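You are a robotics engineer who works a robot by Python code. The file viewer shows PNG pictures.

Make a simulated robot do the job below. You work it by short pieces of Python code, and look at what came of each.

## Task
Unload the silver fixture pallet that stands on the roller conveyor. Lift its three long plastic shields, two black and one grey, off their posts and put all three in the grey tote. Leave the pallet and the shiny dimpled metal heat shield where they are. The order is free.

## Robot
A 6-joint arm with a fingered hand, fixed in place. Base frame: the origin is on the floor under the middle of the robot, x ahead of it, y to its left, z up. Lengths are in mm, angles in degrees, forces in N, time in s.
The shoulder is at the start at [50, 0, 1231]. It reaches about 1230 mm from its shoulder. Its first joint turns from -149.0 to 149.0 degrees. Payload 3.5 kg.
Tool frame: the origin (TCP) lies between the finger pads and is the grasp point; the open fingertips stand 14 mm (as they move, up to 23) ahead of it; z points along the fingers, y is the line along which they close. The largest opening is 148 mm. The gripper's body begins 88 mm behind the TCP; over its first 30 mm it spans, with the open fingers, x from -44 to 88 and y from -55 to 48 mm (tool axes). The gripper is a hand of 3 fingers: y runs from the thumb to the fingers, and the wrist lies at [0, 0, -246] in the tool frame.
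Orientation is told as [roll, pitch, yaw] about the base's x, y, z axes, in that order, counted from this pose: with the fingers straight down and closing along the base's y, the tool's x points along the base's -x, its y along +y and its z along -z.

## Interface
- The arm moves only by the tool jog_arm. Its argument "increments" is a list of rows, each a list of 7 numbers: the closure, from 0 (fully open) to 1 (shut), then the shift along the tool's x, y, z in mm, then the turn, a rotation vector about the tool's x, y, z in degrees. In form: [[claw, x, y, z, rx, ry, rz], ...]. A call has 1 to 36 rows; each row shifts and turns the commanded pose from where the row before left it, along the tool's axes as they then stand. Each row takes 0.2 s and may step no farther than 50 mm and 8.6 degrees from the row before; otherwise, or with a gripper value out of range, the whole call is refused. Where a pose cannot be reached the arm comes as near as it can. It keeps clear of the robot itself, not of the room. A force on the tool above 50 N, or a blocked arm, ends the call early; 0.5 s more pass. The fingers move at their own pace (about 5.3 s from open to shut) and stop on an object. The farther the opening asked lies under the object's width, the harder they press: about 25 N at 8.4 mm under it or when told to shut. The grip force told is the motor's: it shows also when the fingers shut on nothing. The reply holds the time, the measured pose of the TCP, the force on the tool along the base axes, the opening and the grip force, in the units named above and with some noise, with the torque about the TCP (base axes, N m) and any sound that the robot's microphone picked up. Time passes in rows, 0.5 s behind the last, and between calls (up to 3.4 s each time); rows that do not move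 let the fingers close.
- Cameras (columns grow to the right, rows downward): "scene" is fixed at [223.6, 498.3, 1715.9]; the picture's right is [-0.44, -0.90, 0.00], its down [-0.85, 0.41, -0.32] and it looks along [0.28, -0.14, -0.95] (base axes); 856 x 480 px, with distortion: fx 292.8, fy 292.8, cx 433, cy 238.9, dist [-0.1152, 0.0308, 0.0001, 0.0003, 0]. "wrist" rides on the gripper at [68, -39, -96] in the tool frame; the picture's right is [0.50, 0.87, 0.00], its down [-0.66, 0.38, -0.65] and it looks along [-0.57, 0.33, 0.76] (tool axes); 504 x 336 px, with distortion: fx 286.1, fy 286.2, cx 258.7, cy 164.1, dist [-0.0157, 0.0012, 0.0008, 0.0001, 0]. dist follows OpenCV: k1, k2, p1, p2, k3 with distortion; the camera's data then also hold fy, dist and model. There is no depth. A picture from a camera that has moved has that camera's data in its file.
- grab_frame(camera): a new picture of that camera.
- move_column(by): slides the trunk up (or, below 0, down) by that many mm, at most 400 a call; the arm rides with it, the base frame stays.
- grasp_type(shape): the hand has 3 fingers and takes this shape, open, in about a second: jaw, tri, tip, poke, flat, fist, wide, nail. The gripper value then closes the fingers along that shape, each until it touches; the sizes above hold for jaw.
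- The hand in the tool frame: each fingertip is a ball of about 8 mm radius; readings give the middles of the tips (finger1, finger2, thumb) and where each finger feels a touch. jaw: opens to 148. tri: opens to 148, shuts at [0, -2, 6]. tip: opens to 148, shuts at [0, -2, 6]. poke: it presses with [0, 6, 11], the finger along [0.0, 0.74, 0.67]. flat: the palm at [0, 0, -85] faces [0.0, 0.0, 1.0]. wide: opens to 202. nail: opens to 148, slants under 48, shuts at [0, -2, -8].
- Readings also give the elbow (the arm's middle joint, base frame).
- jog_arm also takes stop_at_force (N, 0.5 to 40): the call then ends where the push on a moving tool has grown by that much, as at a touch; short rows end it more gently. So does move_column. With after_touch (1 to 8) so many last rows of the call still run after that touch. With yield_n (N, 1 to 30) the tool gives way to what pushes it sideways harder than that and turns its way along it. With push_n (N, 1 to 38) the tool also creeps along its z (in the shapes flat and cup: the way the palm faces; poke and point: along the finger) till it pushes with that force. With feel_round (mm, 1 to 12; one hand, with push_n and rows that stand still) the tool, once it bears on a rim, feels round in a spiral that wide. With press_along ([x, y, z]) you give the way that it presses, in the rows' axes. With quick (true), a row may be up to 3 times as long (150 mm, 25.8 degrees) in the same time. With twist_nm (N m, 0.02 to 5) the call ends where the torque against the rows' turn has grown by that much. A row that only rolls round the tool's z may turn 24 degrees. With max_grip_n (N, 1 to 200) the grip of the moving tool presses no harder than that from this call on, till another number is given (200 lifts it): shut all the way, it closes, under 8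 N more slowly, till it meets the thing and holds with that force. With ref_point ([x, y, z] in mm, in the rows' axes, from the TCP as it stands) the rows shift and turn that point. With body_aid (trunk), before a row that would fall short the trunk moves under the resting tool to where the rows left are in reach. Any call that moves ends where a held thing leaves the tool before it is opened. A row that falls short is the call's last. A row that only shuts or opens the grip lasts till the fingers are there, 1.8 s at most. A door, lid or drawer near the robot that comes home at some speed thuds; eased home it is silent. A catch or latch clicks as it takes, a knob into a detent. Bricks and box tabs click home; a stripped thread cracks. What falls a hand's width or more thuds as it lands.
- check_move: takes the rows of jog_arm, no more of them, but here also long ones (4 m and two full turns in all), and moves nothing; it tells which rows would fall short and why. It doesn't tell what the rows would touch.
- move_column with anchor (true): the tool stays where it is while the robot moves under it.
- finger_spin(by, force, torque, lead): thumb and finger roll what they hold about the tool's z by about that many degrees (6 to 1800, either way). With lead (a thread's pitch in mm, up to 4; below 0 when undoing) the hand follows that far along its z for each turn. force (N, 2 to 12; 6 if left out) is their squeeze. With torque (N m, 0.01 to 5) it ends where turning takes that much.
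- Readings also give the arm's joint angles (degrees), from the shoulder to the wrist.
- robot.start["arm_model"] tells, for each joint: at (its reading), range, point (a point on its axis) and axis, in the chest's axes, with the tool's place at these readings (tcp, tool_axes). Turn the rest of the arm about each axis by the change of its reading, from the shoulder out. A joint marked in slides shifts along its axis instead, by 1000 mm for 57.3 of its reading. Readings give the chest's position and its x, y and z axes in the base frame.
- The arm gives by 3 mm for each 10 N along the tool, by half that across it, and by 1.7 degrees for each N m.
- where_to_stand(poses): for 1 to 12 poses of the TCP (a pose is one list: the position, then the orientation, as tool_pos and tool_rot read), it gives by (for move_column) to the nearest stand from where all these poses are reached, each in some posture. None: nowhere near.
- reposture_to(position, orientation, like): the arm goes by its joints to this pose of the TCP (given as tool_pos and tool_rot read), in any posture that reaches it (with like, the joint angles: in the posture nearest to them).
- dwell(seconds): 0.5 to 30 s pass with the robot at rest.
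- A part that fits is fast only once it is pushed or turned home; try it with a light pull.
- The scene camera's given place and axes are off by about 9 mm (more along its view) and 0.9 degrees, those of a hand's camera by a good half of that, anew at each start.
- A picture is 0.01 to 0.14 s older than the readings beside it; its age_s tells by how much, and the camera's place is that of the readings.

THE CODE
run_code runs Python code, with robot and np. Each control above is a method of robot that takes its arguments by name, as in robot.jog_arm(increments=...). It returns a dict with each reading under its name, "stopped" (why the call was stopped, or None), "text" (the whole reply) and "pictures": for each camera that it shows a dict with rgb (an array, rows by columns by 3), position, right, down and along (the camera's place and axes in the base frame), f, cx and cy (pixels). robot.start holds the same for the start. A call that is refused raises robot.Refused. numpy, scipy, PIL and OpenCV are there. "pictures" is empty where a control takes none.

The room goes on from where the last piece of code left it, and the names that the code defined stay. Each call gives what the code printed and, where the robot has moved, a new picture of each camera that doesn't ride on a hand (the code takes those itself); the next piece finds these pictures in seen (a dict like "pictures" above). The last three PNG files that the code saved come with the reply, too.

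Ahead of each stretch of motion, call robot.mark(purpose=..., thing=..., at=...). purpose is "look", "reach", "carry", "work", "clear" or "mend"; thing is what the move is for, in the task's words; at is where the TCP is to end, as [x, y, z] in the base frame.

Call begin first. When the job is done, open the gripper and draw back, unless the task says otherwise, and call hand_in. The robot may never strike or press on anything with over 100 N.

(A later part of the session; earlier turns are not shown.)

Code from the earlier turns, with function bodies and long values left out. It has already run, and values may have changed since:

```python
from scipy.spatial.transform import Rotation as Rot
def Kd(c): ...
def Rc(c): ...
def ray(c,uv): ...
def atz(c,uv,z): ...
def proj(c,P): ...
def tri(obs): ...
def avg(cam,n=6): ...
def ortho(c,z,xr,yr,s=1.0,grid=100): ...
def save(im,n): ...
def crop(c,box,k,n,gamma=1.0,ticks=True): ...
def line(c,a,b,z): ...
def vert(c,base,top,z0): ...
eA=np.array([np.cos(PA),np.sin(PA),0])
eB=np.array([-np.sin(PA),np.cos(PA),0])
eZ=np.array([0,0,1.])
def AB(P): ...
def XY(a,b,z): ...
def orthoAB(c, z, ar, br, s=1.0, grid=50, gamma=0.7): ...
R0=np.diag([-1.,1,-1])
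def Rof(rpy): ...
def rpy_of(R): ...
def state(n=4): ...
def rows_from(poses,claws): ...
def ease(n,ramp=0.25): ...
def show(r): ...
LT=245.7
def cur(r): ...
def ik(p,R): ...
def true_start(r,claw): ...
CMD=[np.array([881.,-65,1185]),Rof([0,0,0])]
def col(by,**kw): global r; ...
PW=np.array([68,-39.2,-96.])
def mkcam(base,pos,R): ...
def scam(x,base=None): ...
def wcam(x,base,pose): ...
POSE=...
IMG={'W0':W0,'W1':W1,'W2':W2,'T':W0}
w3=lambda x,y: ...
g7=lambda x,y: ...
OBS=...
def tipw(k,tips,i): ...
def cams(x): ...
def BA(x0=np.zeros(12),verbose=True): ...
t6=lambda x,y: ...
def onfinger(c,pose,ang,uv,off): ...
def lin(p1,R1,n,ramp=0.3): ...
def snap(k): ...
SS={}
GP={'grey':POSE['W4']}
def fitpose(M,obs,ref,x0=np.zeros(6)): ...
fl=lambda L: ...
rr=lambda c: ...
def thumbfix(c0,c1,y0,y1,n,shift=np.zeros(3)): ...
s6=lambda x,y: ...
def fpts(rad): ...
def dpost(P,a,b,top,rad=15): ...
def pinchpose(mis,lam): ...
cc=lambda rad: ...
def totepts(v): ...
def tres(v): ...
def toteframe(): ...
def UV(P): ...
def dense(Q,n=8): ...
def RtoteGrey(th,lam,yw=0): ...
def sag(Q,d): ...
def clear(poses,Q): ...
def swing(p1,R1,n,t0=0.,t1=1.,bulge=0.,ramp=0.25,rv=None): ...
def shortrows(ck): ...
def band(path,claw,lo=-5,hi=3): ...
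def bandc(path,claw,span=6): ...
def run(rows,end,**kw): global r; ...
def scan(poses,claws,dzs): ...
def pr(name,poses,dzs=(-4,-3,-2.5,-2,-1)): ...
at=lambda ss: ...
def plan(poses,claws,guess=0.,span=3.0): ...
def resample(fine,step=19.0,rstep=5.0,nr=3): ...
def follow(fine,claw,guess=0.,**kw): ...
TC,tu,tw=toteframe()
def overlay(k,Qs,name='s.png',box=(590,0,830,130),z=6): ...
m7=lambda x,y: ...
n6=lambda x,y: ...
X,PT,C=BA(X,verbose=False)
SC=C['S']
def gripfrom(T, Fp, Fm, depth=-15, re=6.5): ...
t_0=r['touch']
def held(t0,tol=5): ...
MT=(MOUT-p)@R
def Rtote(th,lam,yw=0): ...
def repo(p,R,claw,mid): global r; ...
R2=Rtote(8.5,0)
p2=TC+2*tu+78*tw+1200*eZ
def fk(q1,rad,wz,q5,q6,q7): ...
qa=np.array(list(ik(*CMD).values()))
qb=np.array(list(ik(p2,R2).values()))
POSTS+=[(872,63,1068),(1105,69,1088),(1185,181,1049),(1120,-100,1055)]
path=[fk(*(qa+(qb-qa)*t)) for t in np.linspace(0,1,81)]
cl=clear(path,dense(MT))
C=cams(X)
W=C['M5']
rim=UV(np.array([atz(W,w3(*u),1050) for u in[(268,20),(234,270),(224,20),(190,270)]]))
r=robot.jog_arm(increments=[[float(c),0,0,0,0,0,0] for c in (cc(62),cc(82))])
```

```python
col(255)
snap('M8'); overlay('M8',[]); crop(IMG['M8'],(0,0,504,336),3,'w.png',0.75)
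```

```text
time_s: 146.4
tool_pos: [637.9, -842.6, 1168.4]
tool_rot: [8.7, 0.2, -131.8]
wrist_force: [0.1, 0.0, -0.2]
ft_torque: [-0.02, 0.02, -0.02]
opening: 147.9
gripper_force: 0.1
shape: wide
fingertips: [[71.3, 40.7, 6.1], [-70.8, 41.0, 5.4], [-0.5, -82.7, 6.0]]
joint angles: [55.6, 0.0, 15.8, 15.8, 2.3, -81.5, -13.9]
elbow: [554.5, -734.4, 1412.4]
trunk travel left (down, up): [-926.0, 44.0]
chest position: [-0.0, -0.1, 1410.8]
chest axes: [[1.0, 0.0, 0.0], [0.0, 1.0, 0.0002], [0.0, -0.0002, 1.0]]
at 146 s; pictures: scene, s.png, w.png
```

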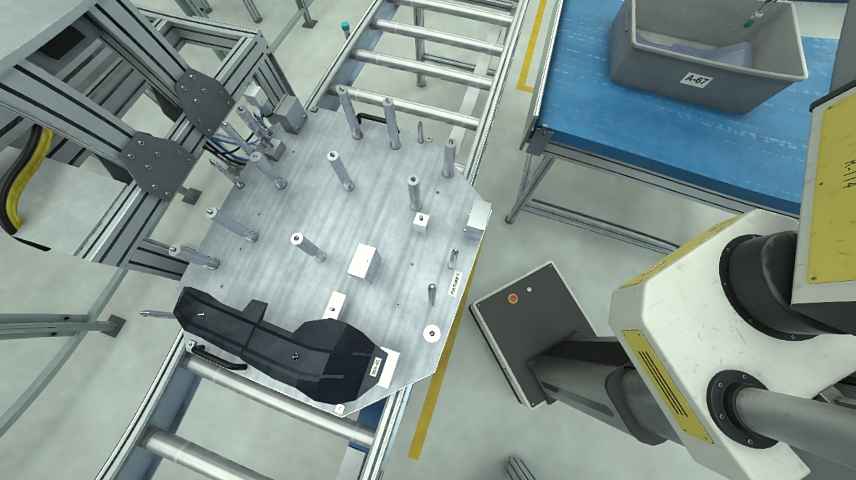

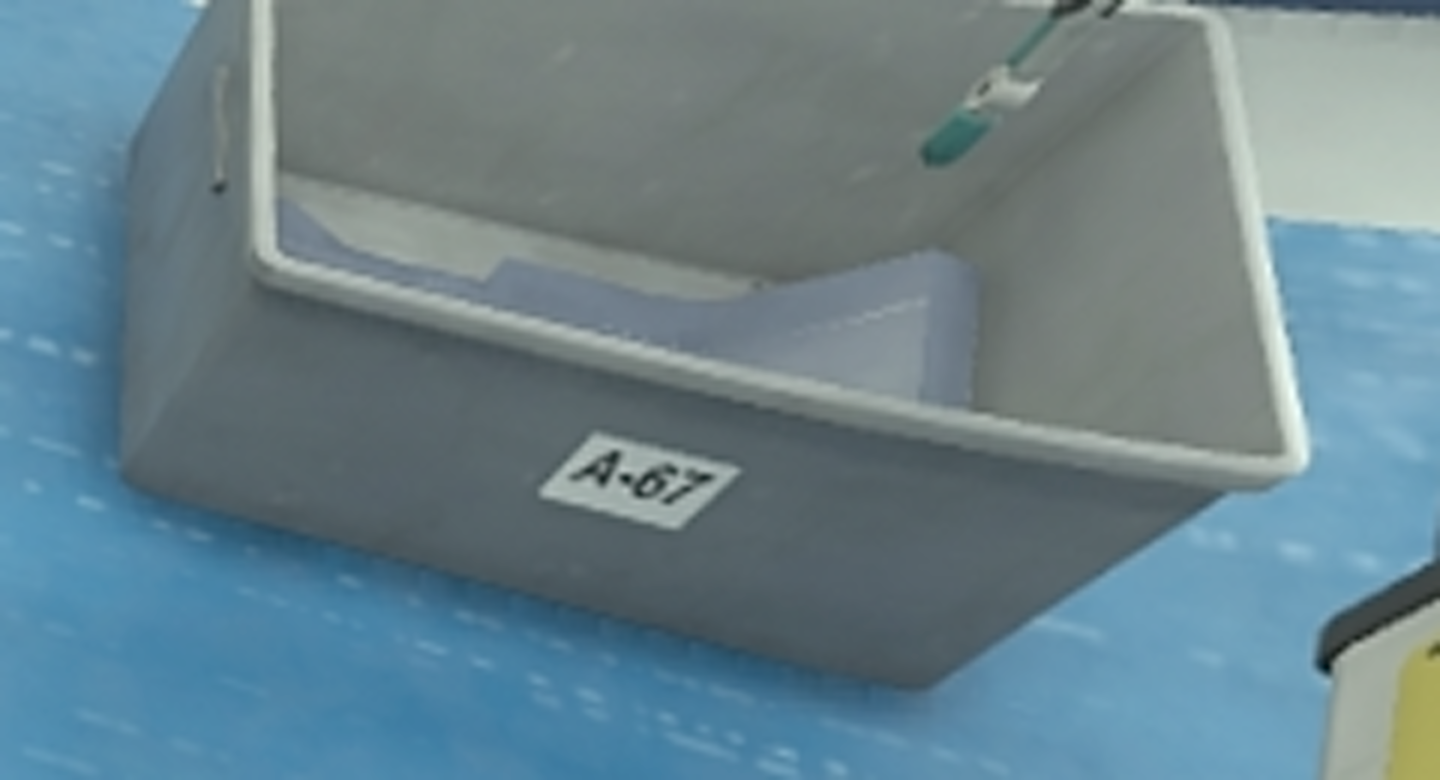

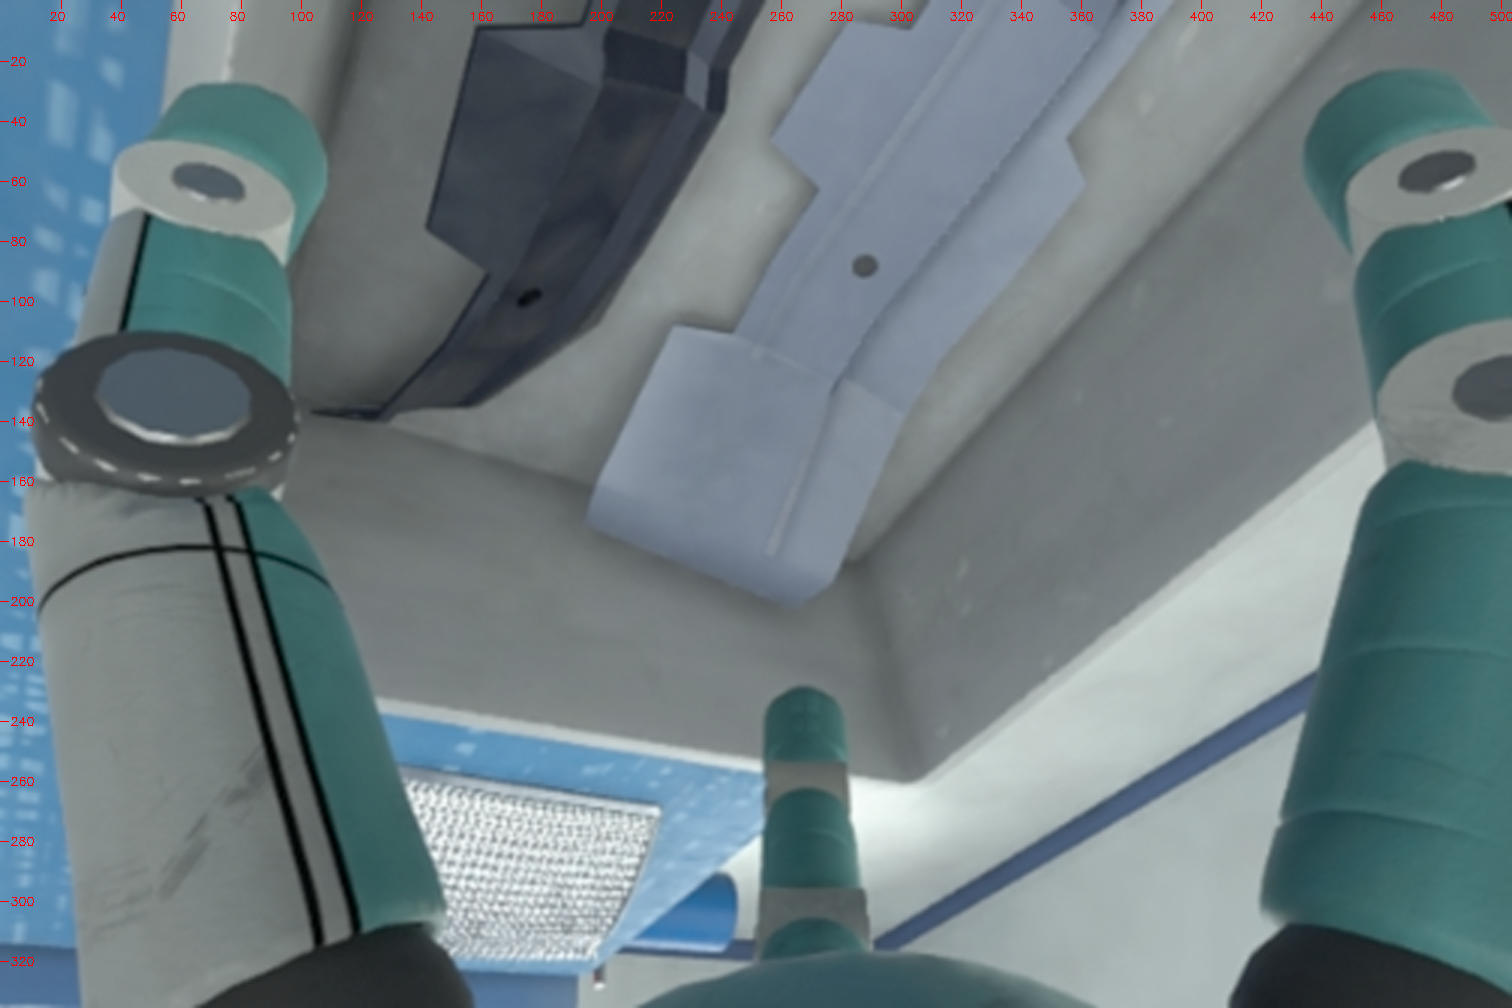

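```python
C=cams(X)
P,e=tri([(C['M1'],w3(937,601)),(C['M2'],w3(917,642)),(C['M3'],w3(933,757)),(C['M4'],w3(924,686))]); print('n spike',AB(P).round(1),e, proj(SC,P), n6(114,74)); NSP=P
P,e=tri([(C['M1'],w3(937,601)),(C['M2'],w3(917,642)),(C['M3'],w3(933,757)),(C['M4'],w3(924,686)),(SC,n6(114,74))]); print('n spike+scene',AB(P).round(1),e)
P,e=tri([(C['M1'],w3(1098,656)),(C['M2'],w3(1088,720)),(SC,n6(50,222))]); print('n tip+',AB(P).round(1),e)
MM={k:v for k,v in PT.items() if k.startswith('m_')}
obs=[('m_tabroot_near',C['M7'],w3(525,738),3),('m_step_lo+',C['M7'],w3(857,555),3),('m_step_hi+',C['M7'],w3(835,640),3),('m_tabroot_near',C['M8'],w3(586,28),1),('m_tab_near',C['M8'],w3(478,30),1),('m_step_lo+',C['M8'],w3(727,68),1),('m_step_hi+',C['M8'],w3(724,112),1),('m_tab_far',C['M8'],w3(429,230),1),('m_tabroot_far',C['M8'],w3(490,272),1),('m_hole2',C['M8'],w3(529,298),1),('m_wing',C['M8'],w3(598,322),1),('m_tip+',C['M8'],w3(475,406),1)]
p,R=GP['mid'];p6,R6=POSE['M6'];MM6={k:p6+R6@R.T@(v-p) for k,v in MM.items()}
FM=fitpose(MM6,obs,p6,np.r_[0,0,0,tu*35])
MTOTE=np.array([FM(p6+R6@q) for q in MT]); print(UV(MTOTE).round()); print('spike',UV(atz(C['M8'],w3(310,412),887)))
print('grey',UV(np.array([atz(C['M8'],w3(*u),z) for u,z in[((586,524),948),((797,608),950),((672,325),905),((770,142),897)]])).round())
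save(np.vstack([orthoAB(c,1047,(550,1170),(180,400),2.4,gamma=0.6) for c in(SC,C['M1'])]),'o.png')
crop(SS['M8'],(160,275,230,345),14,'s.png',0.6)
```

```text
n spike [1136.8  256.1 1015.1] [array([-0.3, -0. ]), array([-0.2,  0.1]), array([ 0. , -0.1]), array([0.5, 0.1])] [[184.22003289 285.74128405]] (183.5, 286.8333333333333)
n spike+scene [1139.6  258.8 1012.9] [array([-0.2,  0.6]), array([-0.,  0.]), array([ 0.1, -0.6]), array([ 0.6, -0.1]), array([ 0. , -0.3])]
n tip+ [1102.2  314.7 1048.2] [array([ 0. , -0.1]), array([ 0.1, -0.1]), array([-0.1, -0. ])]
shift [-2.5 -2.2 -2.4] rot(a,b,z) [46.7  1.3 -0.9] res [-0.6 -0.  -0.1  0.5  0.3 -1.7 -0.9 -1.7  2.1 -0.3  1.1  1.2 -0.  -0.2
  0.9  1.7 -4.   0.3 -0.6  0.8 -1.3  0.1  5.3 -2.2]
[[ 243.  136.  944.]
 [ 212.  142.  941.]
 [ 141.  103.  970.]
 [ -20.  112.  955.]
 [ -29.  139.  974.]
 [-107.  135.  966.]
 [-124.  115.  952.]
 [-234.  138.  935.]
 [-232.   84.  892.]
 [-168.   52.  887.]
 [ -38.   47.  911.]
 [ -24.   51.  906.]
 [  56.   50.  907.]
 [ 104.   25.  884.]
 [ 141.   23.  887.]
 [ 151.   46.  910.]
 [ 207.   79.  883.]
 [ 239.   73.  886.]]
spike [[-280.82887269  164.64466641  887.        ]]
grey [[-247.   24.  948.]
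 [-268. -118.  950.]
 [-142.   21.  905.]
 [ -44.   20.  897.]]
at 146 s; pictures: o.png, s.png
```

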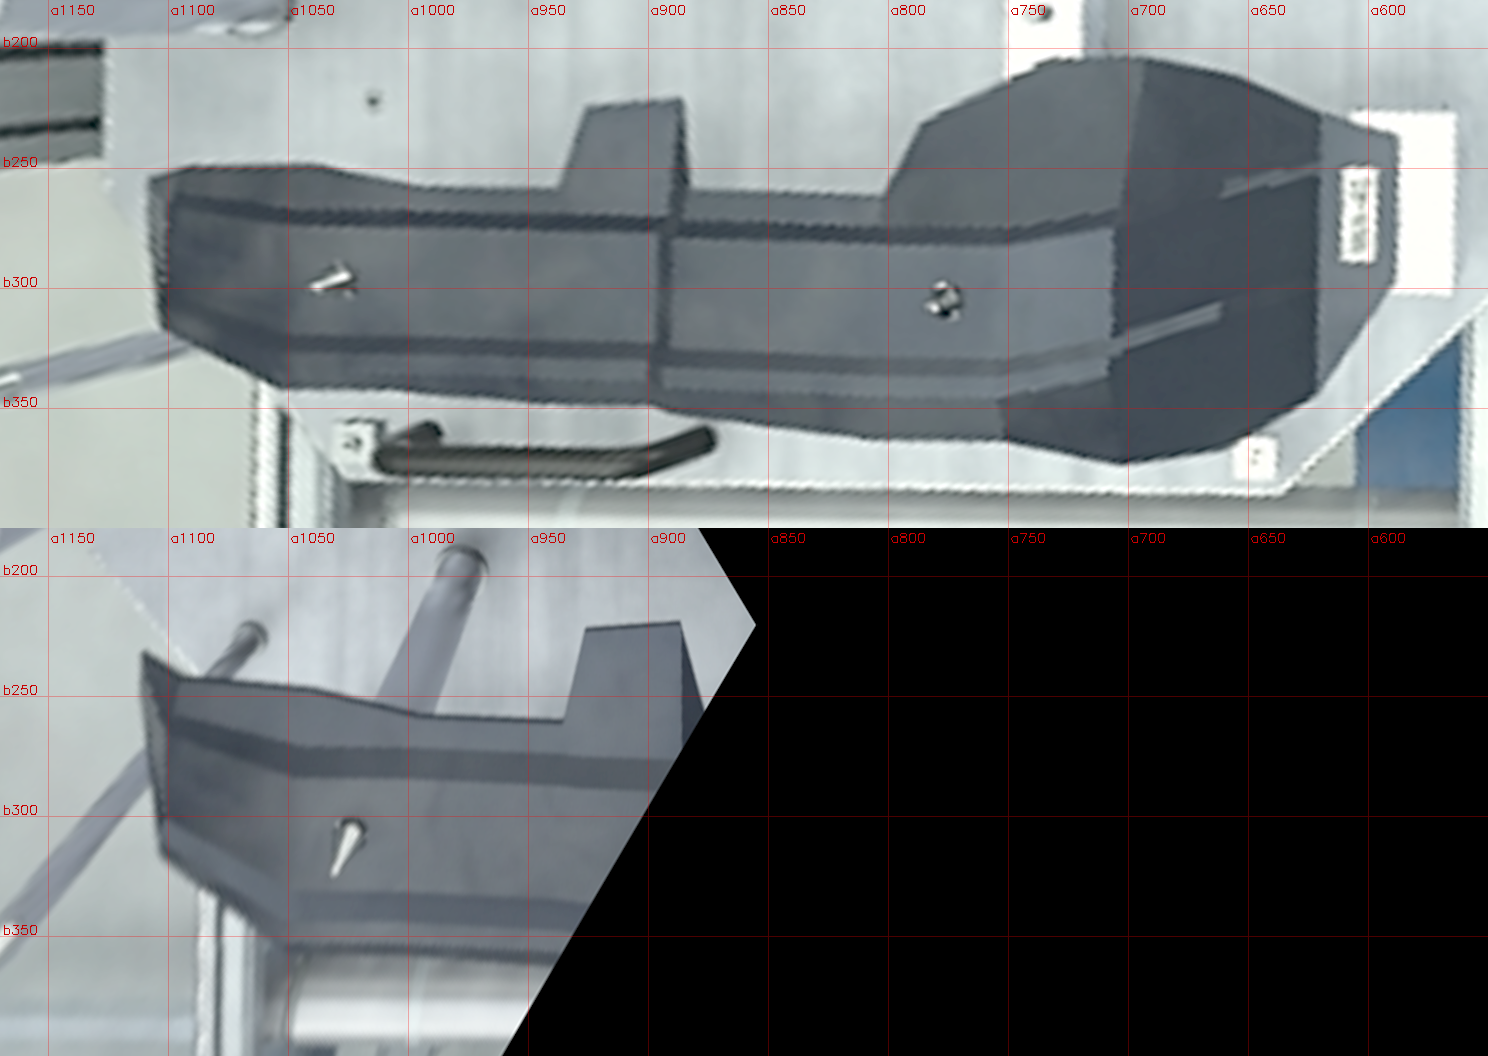

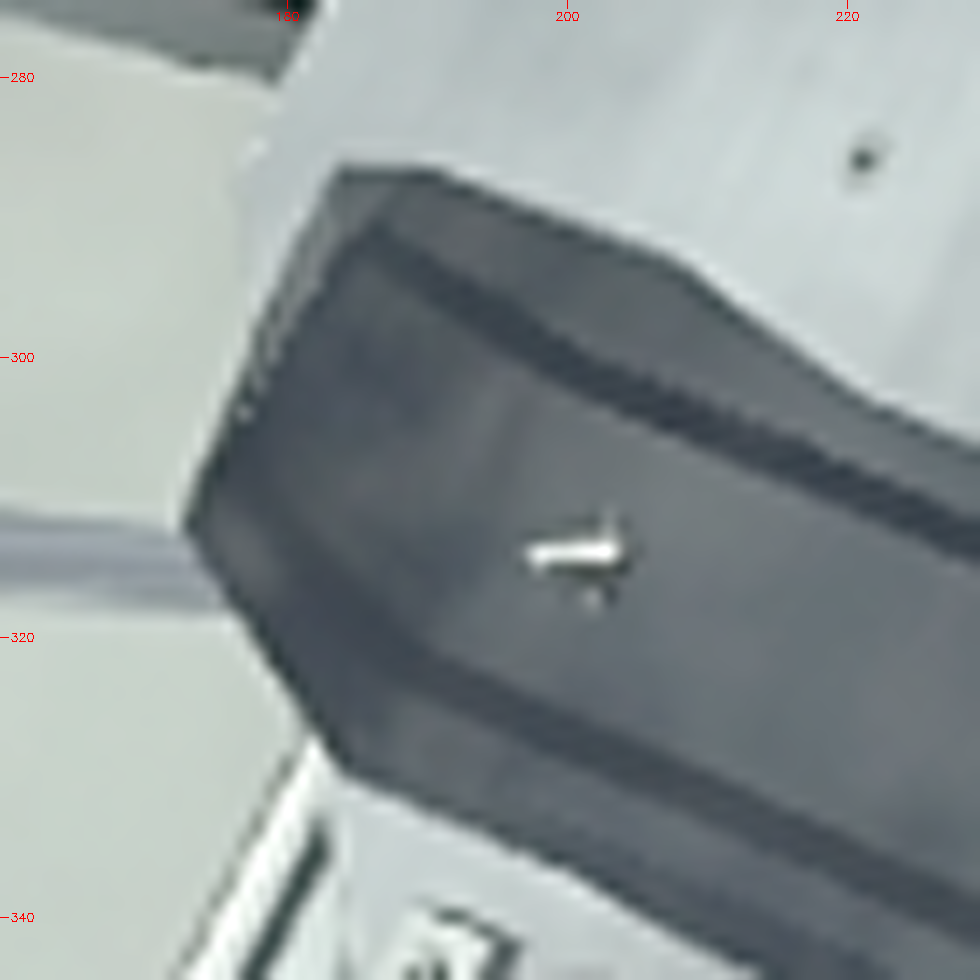

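```python
robot.mark(purpose='reach',thing='wide black shield',at=list(map(float,XY(855,328,1030))))
CMD[0],CMD[1]=true_start(r,cc(82))
pH=XY(850,332,1165);RH=Rof([0,0,42])
qa=np.array(list(ik(*CMD).values()));qb=np.array(list(ik(pH,RH).values()));qb[2]=qa[2]
qm=(qa+qb)/2; qm[1]=800
repo(*fk(*qm),cc(82),-90)
if not r['stopped']: repo(pH,RH,cc(82),0)
snap('N1'); C=cams(X); crop(IMG['N1'],(0,0,504,336),3,'w.png',0.75)
save(np.vstack([orthoAB(c,1044,(700,1100),(200,400),3,gamma=0.6) for c in(SC,C['N1'])]),'o.png')
```

```text
(np.float64(-1.2727272727272725), np.float64(5.090909090909092)) {'q1': np.float64(-7.4), 'rad': np.float64(800.0), 'wz': np.float64(1409.5), 'q5': np.float64(1.1), 'q6': np.float64(-85.7), 'q7': np.float64(-37.8)}
time_s: 150.9
tool_pos: [861.9, 109.8, 1165.7]
tool_rot: [3.9, -1.8, -45.0]
wrist_force: [0.6, 0.2, -0.6]
ft_torque: [0.01, -0.04, -0.02]
opening: 147.9
gripper_force: 0.1
shape: wide
fingertips: [[71.3, 40.7, 6.1], [-70.8, 41.0, 5.4], [-0.5, -82.7, 6.0]]
joint angles: [-7.4, 0.0, 10.3, 10.4, 0.9, -85.8, -37.8]
elbow: [743.5, 89.4, 1414.0]
trunk travel left (down, up): [-926.0, 44.0]
chest position: [0.1, 0.2, 1410.8]
chest axes: [[1.0, 0.0, -0.0001], [0.0, 1.0, 0.0], [0.0001, 0.0, 1.0]]
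(np.float64(-1.6363636363636365), np.float64(3.6363636363636362)) {'q1': np.float64(-70.3), 'rad': np.float64(894.5), 'wz': np.float64(1408.8), 'q5': np.float64(-0.0), 'q6': np.float64(-90.0), 'q7': np.float64(-61.7)}
time_s: 155.3
tool_pos: [353.6, 842.2, 1164.8]
tool_rot: [0.0, 0.1, 42.0]
wrist_force: [-1.2, -0.1, 0.4]
ft_torque: [0.0, 0.02, 0.01]
opening: 147.9
gripper_force: 0.1
shape: wide
fingertips: [[71.3, 40.7, 6.1], [-70.8, 41.0, 5.4], [-0.5, -82.7, 6.0]]
joint angles: [-70.3, 0.0, 13.0, 13.1, 0.1, -90.0, -61.6]
elbow: [318.3, 748.9, 1412.6]
trunk travel left (down, up): [-926.0, 44.0]
chest position: [-0.2, 0.4, 1410.8]
chest axes: [[1.0, 0.0, 0.0], [0.0, 1.0, -0.0002], [0.0, 0.0002, 1.0]]
at 155 s; pictures: scene, w.png, o.png
```

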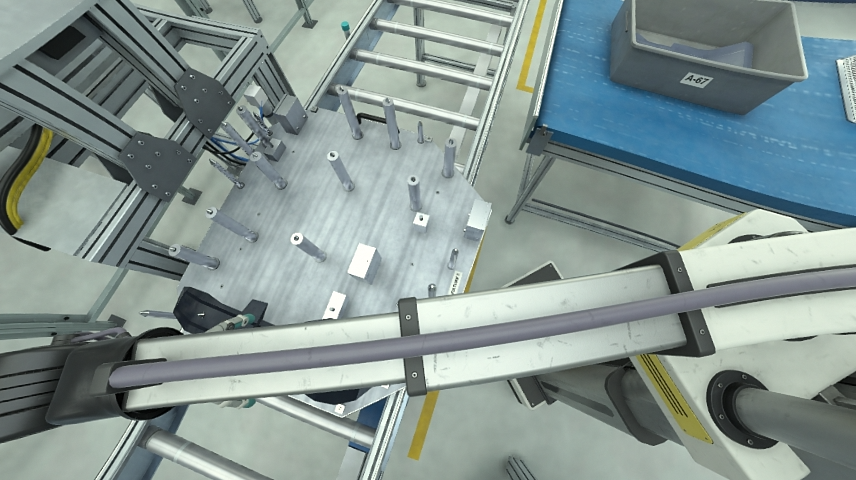

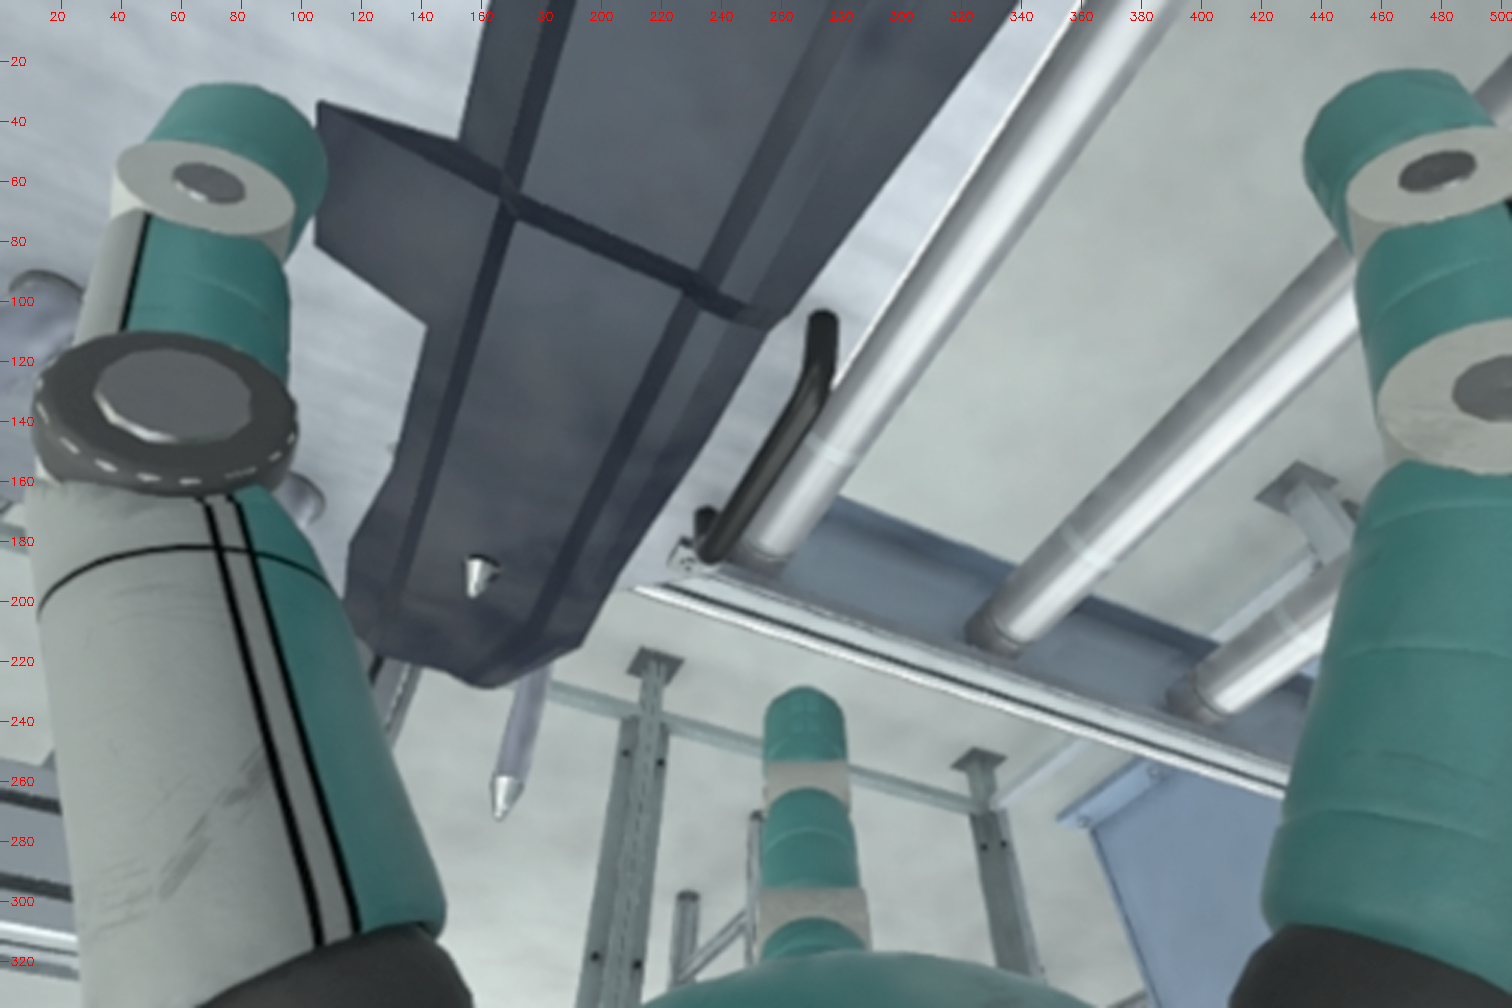

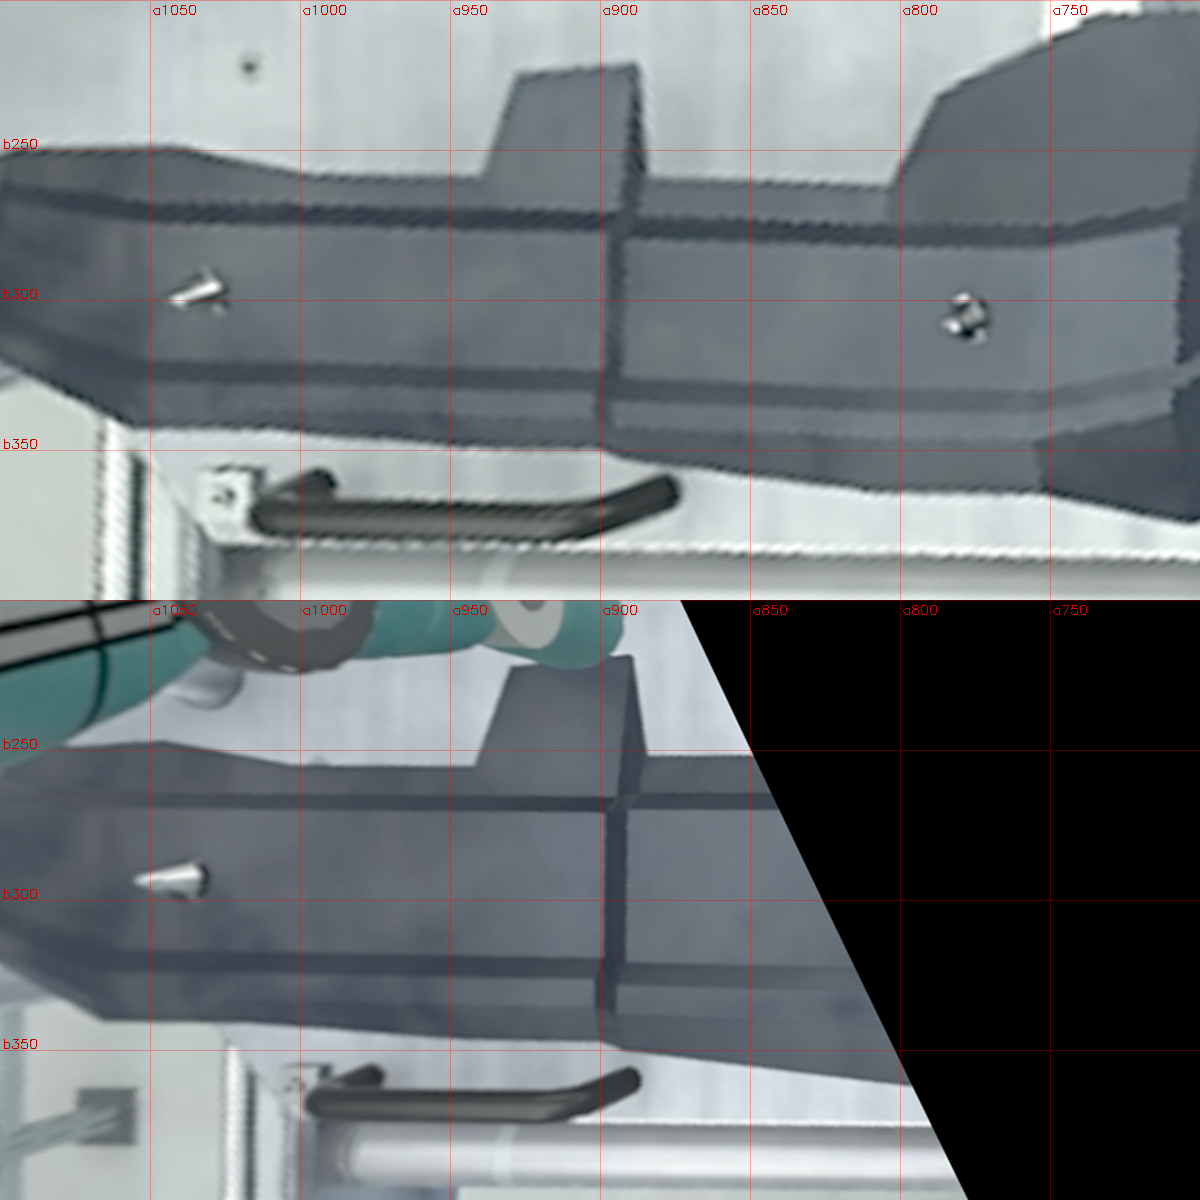

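```python
for n,u in [('n_tab_near',(318,101)),('n_tab_far',(315,243)),('n_tabroot_far',(427,324)),('n_hole2',(483,568)),('n_tip+',(485,689))]: OBS[n].append(('N1',w3(*u)))
OBS['n_tab_far'].append(('M2',w3(1382,356)))
OBS['n_tip-']+=[('M2',w3(917,642)),('M3',w3(933,757)),('M4',w3(924,686))]
OBS['n_tabroot_near']=[('N1',w3(458,140)),('S',n6(586,270))]
OBS['n_step_lo+']=[('N1',w3(786,315)),('S',n6(457,506))]
OBS['n_step_hi+']=[('N1',w3(768,328)),('S',n6(446,490))]
OBS['n_corner+']=[('N1',w3(582,646)),('S',n6(118,330)),('M2',w3(1268,714))]
OBS['pin5']=[('N1',w3(499,818)),('M1',w3(1066,778)),('M2',w3(1040,830)),('S',(139.5,313.3))]
X,PT,C=BA(X,verbose=False); SC=C['S']
for n in OBS:
    if n.startswith('n_') or n=='pin5': print(n,AB(PT[n]).round(1),[(k,(proj(C[k],PT[n])[0]-uv).round(1).tolist()) for k,uv in OBS[n]])
for z in(1035,1045): print(z,[AB(atz(C['N1'],w3(*u),z)).round(1) for u in[(1016,3),(900,160),(786,315),(740,380),(488,3)]])
print(POSE['N1'][0],r['tool_pos'],IMG['N1']['position'],POSE['N1'][0]+POSE['N1'][1]@PW)
```

```text
x [  7.55  -9.56 -14.83  -0.41   0.03  -1.29  -1.07  -3.89  -6.64   0.02
  -0.2    0.43] sd [1.64 1.03 1.67 0.06 0.14 0.08 0.67 0.7  1.16 0.1  0.11 0.08]
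n_tab_near [ 886.9  219.  1047.6] [('M1', [-0.0, 0.6]), ('S', [0.0, -0.0]), ('N1', [0.0, -0.5])]
n_tab_far [ 926.5  222.4 1046.5] [('M1', [-0.6, 0.5]), ('S', [0.3, -0.0]), ('N1', [0.1, -0.6]), ('M2', [0.3, 0.6])]
n_tabroot_far [ 935.4  255.8 1052.2] [('M1', [-0.1, -0.0]), ('S', [0.0, 0.3]), ('N1', [-0.3, 0.1])]
n_hole2 [1018.4  292.9 1060.8] [('M1', [-0.1, -0.4]), ('S', [-0.0, 0.3]), ('N1', [-0.4, 0.3])]
n_tip- [1138.4  257.1 1014.3] [('M1', [-0.3, 0.4]), ('S', [0.1, -0.0]), ('M2', [-0.2, 0.2]), ('M3', [0.0, -0.3]), ('M4', [0.5, 0.1])]
n_tip+ [1099.9  311.1 1051.8] [('M1', [0.1, 0.0]), ('S', [0.1, -0.3]), ('N1', [0.6, 0.2])]
n_tabroot_near [ 875.3  254.9 1061.7] [('N1', [0.2, -0.3]), ('S', [-0.2, -0.2])]
n_step_lo+ [ 874.   340.  1081.5] [('N1', [0.5, 0.1]), ('S', [0.1, -0.4])]
n_step_hi+ [ 873.6  334.6 1092.1] [('N1', [-0.1, -0.0]), ('S', [0.0, 0.1])]
n_corner+ [1040.6  335.6 1063.3] [('N1', [-0.4, -0.0]), ('S', [0.0, 0.3]), ('M2', [-0.1, 0.1])]
pin5 [1155.9  335.8 1075.3] [('N1', [0.3, -0.3]), ('M1', [0.1, -0.0]), ('M2', [0.5, -0.3]), ('S', [-0.2, -0.5])]
1035 [array([ 797.3,  364.2, 1035. ]), array([ 841.9,  358.3, 1035. ]), array([ 897.3,  351.2, 1035. ]), array([ 924.8,  348.1, 1035. ]), array([ 852.2,  249.4, 1035. ])]
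1045 [array([ 796.6,  361.1, 1045. ]), array([ 839.3,  355.5, 1045. ]), array([ 892.3,  348.7, 1045. ]), array([ 918.6,  345.8, 1045. ]), array([ 849.1,  251.3, 1045. ])]
[ 352.52180522  842.22385176 1164.8       ] [353.6, 842.2, 1164.8] [ 327.6  769.1 1260.8] [ 328.28206387  767.64714617 1260.85930419]
at 155 s; pictures: none, as the robot has not moved
```

```python
pN,RN,rad=gripfrom(XY(855,255,1061),XY(913,344.5,1055),XY(811,353.5,1063))
print(AB(pN),rpy_of(RN),rad)
rows,end=plan(lin(pN+4*eB,RN,4),[cc(x) for x in np.linspace(82,96,5)[1:]])
if rows and run(rows,end):
    col(1095-r['tool_pos'][2]); snap('N2'); C=cams(X); crop(IMG['N2'],(0,0,504,336),3,'w.png',0.75)
    save(np.vstack([orthoAB(c,1060,(760,1000),(230,380),4,gamma=0.6,grid=20) for c in(C['N1'],C['N2'])]),'o.png')
```

```text
[ 859.40823342  319.52949454 1044.60929473] [-1.27294266  4.4673203  40.95754893] 71.51648564936652
trim -0.6 (-2.8..1.6) rows 4 max step 4.0 1.5
time_s: 156.6
tool_pos: [363.5, 843.6, 1165.8]
tool_rot: [-1.1, 4.4, 41.1]
wrist_force: [0.5, 0.2, -0.1]
ft_torque: [-0.04, -0.02, -0.02]
opening: 168.2
gripper_force: 0.0
shape: wide
fingertips: [[82.2, 47.5, -1.8], [-82.3, 47.3, -0.9], [-0.3, -94.7, -1.8]]
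joint angles: [-69.2, 0.0, 13.7, 13.7, 1.1, -94.5, -61.9]
elbow: [338.2, 765.9, 1411.4]
joints allow a turn about the tool's z of: [230.0, -110.0]
trunk travel left (down, up): [-926.0, 44.0]
chest position: [0.2, 1.1, 1411.8]
chest axes: [[1.0, 0.0, 0.0], [0.0, 1.0, -0.0003], [0.0, 0.0003, 1.0]]
time_s: 158.1
tool_pos: [364.4, 842.1, 1095.3]
tool_rot: [-1.1, 4.4, 41.1]
wrist_force: [-0.4, 0.4, 0.9]
ft_torque: [0.03, 0.01, 0.0]
opening: 176.0
gripper_force: 0.1
shape: wide
fingertips: [[83.3, 48.3, -3.2], [-82.9, 47.8, -3.2], [0.4, -96.0, -2.3]]
joint angles: [-69.2, 0.0, 13.7, 13.7, 1.1, -94.5, -61.9]
elbow: [343.6, 767.2, 1339.2]
trunk travel left (down, up): [-855.0, 115.0]
chest position: [-0.3, -0.3, 1340.1]
chest axes: [[1.0, 0.0, 0.0], [0.0, 1.0, -0.0001], [0.0, 0.0001, 1.0]]
at 158 s; pictures: scene, w.png, o.png
```

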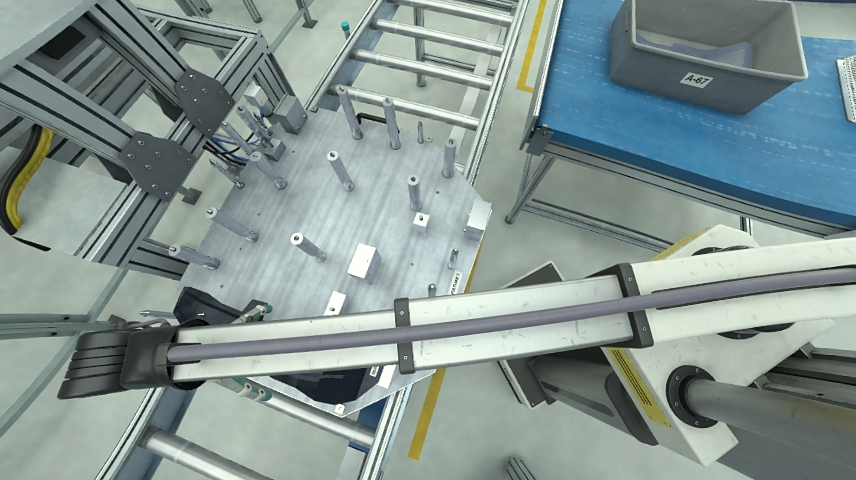

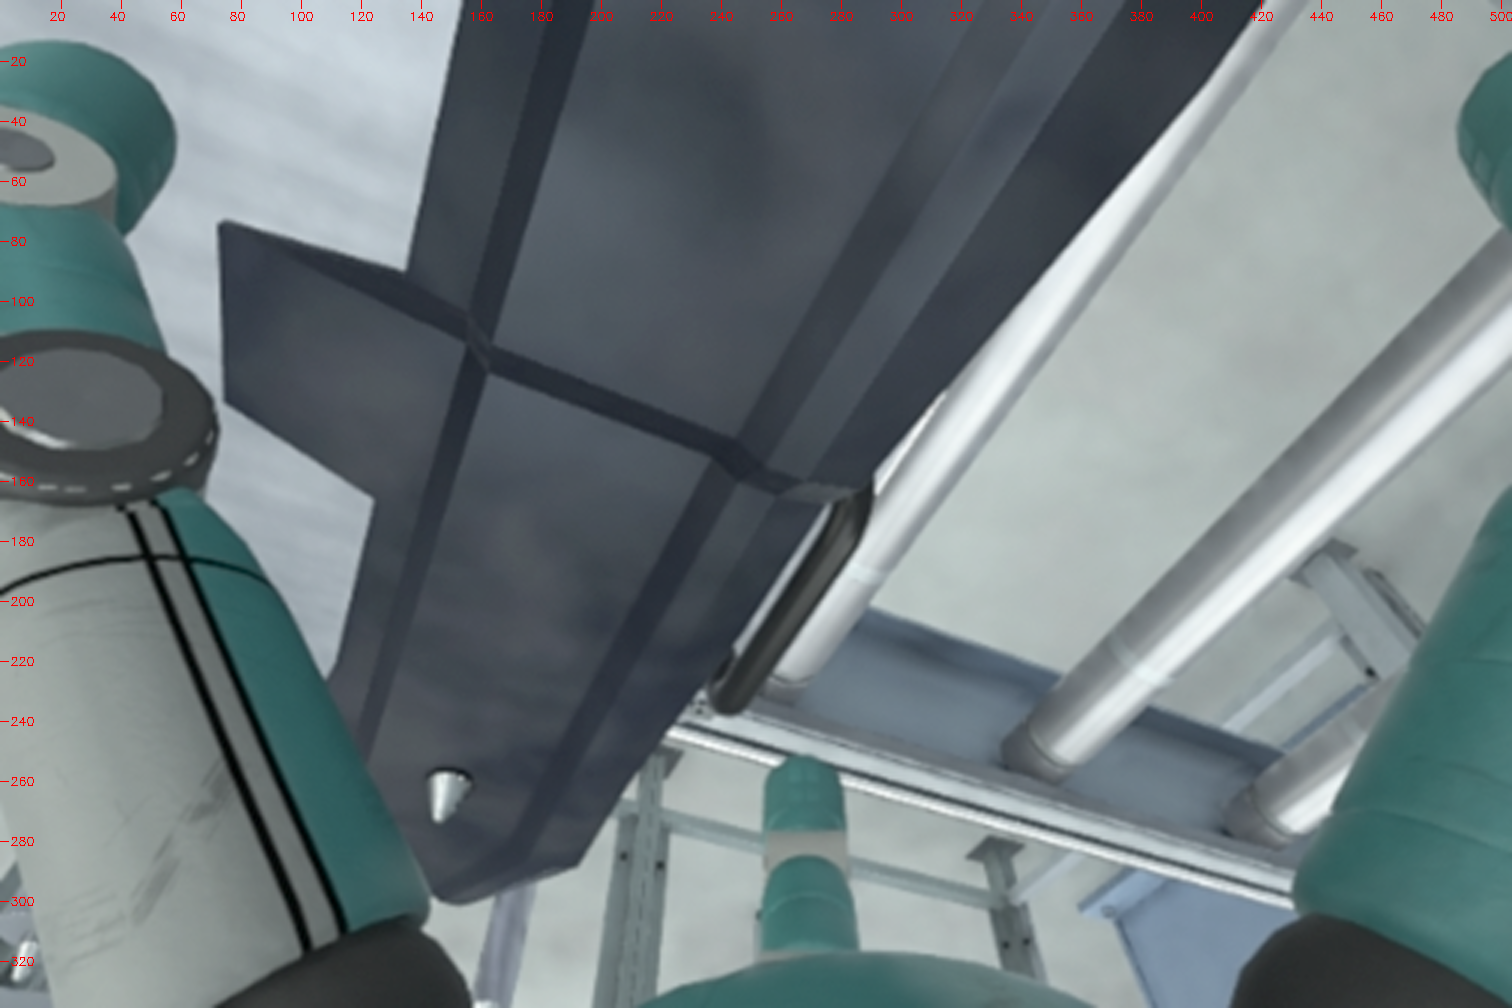

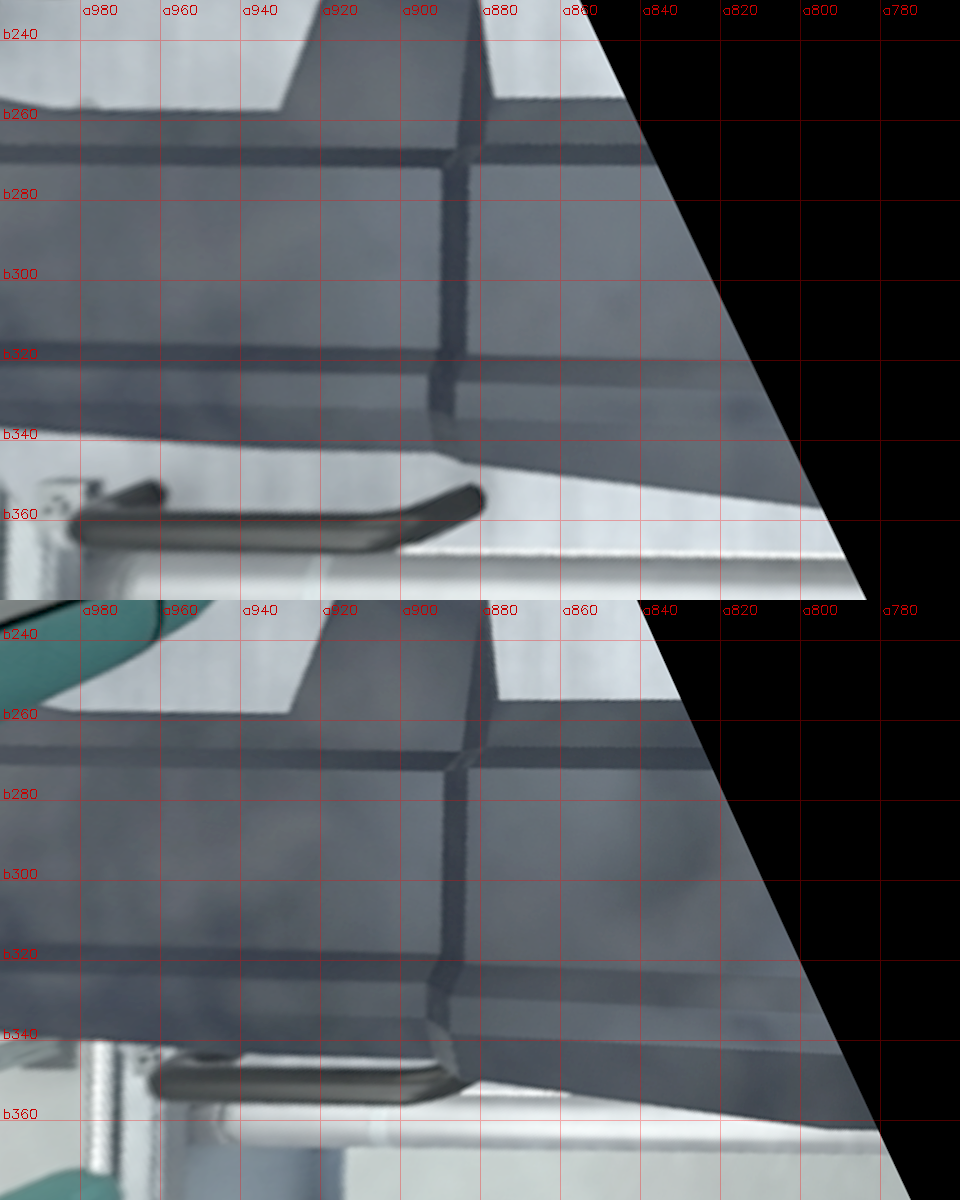

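```python
for n,u in [('n_tab_near',(220,224)),('n_tab_far',(224,400)),('n_tabroot_far',(374,498)),('n_hole2',(450,780)),('n_tabroot_near',(407,271)),('n_corner+',(579,866)),('n_tip+',(455,905))]: OBS[n].append(('N2',w3(*u)))
OBS['n_step_lo+']=[('N1',w3(786,315)),('N2',w3(864,484))]
OBS['n_step_hi+']=[('N1',w3(768,328)),('N2',w3(832,503))]
X,PT,C=BA(X,verbose=False); SC=C['S']
for n in OBS:
    if n.startswith('n_'): print(n,AB(PT[n]).round(1),[(k,(proj(C[k],PT[n])[0]-uv).round(1).tolist()) for k,uv in OBS[n]])
def edge(l1,l2,a):
    A=[];b=[]
    for k,u,v in(l1,l2):
        n=np.cross(ray(C[k],w3(*u)),ray(C[k],w3(*v)));A.append(n);b.append(n@C[k]['position'])
    return np.linalg.solve(np.array(A+[eA]),np.array(b+[a]))
for a in(811,850,880): print(AB(edge(('N1',(1016,3),(786,315)),('N2',(1205,88),(866,482)),a)).round(1))
for a in(900,913,930): print(AB(edge(('N1',(768,328),(700,452)),('N2',(832,503),(735,645)),a)).round(1))
```

```text
x [ 7.260e+00 -9.740e+00 -1.474e+01 -4.000e-01  1.000e-02 -1.290e+00
 -1.410e+00 -4.090e+00 -7.100e+00 -0.000e+00 -1.300e-01  4.200e-01] sd [1.64 1.03 1.69 0.06 0.14 0.08 0.66 0.7  1.14 0.09 0.11 0.08]
n_tab_near [ 886.9  219.1 1047.7] [('M1', [-0.1, 0.6]), ('S', [-0.0, -0.0]), ('N1', [0.4, -0.6]), ('N2', [-0.3, 0.0])]
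n_tab_far [ 926.5  222.3 1046.9] [('M1', [-0.6, 0.5]), ('S', [0.3, -0.1]), ('N1', [0.1, -0.6]), ('M2', [0.3, 0.6]), ('N2', [0.1, -0.1])]
n_tabroot_far [ 935.5  256.  1052.2] [('M1', [-0.2, -0.1]), ('S', [-0.0, 0.3]), ('N1', [0.2, -0.0]), ('N2', [-0.4, 0.1])]
n_hole2 [1018.3  292.8 1060.8] [('M1', [-0.2, -0.7]), ('S', [0.1, 0.2]), ('N1', [-0.3, 0.0]), ('N2', [0.2, 0.6])]
n_tip- [1138.5  257.1 1014.5] [('M1', [-0.3, 0.4]), ('S', [0.1, -0.0]), ('M2', [-0.2, 0.2]), ('M3', [0.0, -0.3]), ('M4', [0.5, 0.1])]
n_tip+ [1099.2  310.2 1052.8] [('M1', [0.1, -0.0]), ('S', [0.2, -0.7]), ('N1', [-0.2, 0.3]), ('N2', [1.3, 0.3])]
n_tabroot_near [ 875.7  254.9 1060.4] [('N1', [0.9, -0.7]), ('S', [0.0, -0.2]), ('N2', [-0.4, 0.5])]
n_step_lo+ [ 876.5  343.3 1073.5] [('N1', [3.1, -1.0]), ('N2', [-1.3, 0.8])]
n_step_hi+ [ 882.6  339.8 1073.7] [('N1', [1.6, -0.6]), ('N2', [-0.9, 0.5])]
n_corner+ [1040.7  335.9 1063.5] [('N1', [-0.1, 0.1]), ('S', [-0.1, 0.4]), ('M2', [-0.0, 0.0]), ('N2', [-0.5, -0.2])]
[ 811.   345.9 1087.5]
[ 850.   341.7 1084.6]
[ 880.   338.5 1082.5]
[ 900.   338.1 1076.7]
[ 913.   338.6 1074.4]
[ 930.   339.1 1071.4]
at 158 s; pictures: none, as the robot has not moved
```

```python
pN,RN,rad=gripfrom(XY(856,255,1060),XY(913,341,1065),XY(811,349,1077),depth=-16)
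print(AB(pN),rpy_of(RN),rad)
rows,end=plan(lin(pN+4*eB,RN,4),cc(96))
if rows and run(rows,end):
    col(pN[2]-r['tool_pos'][2],stop_at_force=5)
    if not r['stopped']:
        poses=lin(CMD[0]-3*eB,RN,6); cl=[cc(x) for x in np.linspace(96,74,7)[1:]]
        poses+=[poses[-1]]; cl+=[0.58]
        rows,end=plan(poses,cl)
        if rows: run(rows,end,max_grip_n=14)
snap('N3'); crop(IMG['N3'],(0,0,504,336),3,'w.png',0.75)
```

```text
[ 860.03986383  319.06327856 1051.62999019] [ 6.82957037  6.68948028 41.51539399] 69.22544319340587
trim -0.4 (-3.2..2.4) rows 4 max step 1.1 2.6
time_s: 159.2
tool_pos: [365.6, 843.1, 1096.9]
tool_rot: [6.9, 6.8, 41.4]
wrist_force: [0.2, 0.8, -0.1]
ft_torque: [0.0, 0.0, -0.02]
opening: 176.0
gripper_force: 0.1
shape: wide
fingertips: [[83.3, 48.3, -3.2], [-82.9, 47.8, -3.2], [0.4, -96.0, -2.3]]
joint angles: [-67.0, 0.0, 13.5, 13.6, 9.1, -93.2, -63.7]
elbow: [367.0, 746.6, 1339.7]
joints allow a turn about the tool's z of: [230.0, -100.0]
trunk travel left (down, up): [-855.0, 115.0]
chest position: [-0.1, -0.0, 1339.8]
chest axes: [[1.0, 0.0, -0.0001], [0.0, 1.0, -0.0004], [0.0001, 0.0004, 1.0]]
time_s: 162.5
tool_pos: [366.6, 841.8, 1053.2]
tool_rot: [6.8, 6.8, 41.4]
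wrist_force: [-0.1, 1.1, 0.0]
ft_torque: [-0.01, -0.04, 0.02]
opening: 176.0
gripper_force: 0.1
shape: wide
fingertips: [[83.3, 48.3, -3.2], [-82.9, 47.8, -3.2], [0.4, -96.0, -2.3]]
joint angles: [-67.0, 0.0, 13.5, 13.6, 9.0, -93.2, -63.8]
elbow: [371.2, 751.8, 1296.1]
trunk travel left (down, up): [-810.0, 160.0]
chest position: [-0.3, 0.5, 1294.9]
chest axes: [[1.0, 0.0, 0.0], [0.0, 1.0, -0.0002], [0.0, 0.0002, 1.0]]
trim -0.4 (-3.2..2.4) rows 7 max step 0.6 0.0
time_s: 166.6
tool_pos: [367.9, 840.0, 1052.8]
tool_rot: [6.9, 6.8, 41.5]
wrist_force: [-0.9, -0.8, 0.2]
ft_torque: [0.06, 0.01, -0.03]
opening: 120.9
gripper_force: 13.9
shape: wide
fingertips: [[47.0, 33.1, 10.5], [-45.1, 32.4, 10.3], [-0.3, -70.0, 6.3]]
touch: [[52.9, 29.4, -14.8], [-52.7, 29.1, -14.6], [0.2, -62.3, -21.0]]
joint angles: [-66.8, 0.0, 13.5, 13.5, 9.1, -93.2, -64.0]
elbow: [366.6, 746.2, 1293.5]
joints allow a turn about the tool's z of: [230.0, -100.0]
trunk travel left (down, up): [-810.0, 160.0]
chest position: [-0.3, 0.6, 1294.9]
chest axes: [[1.0, 0.0, 0.0], [0.0, 1.0, -0.0003], [0.0, 0.0003, 1.0]]
at 167 s; pictures: scene, w.png
```

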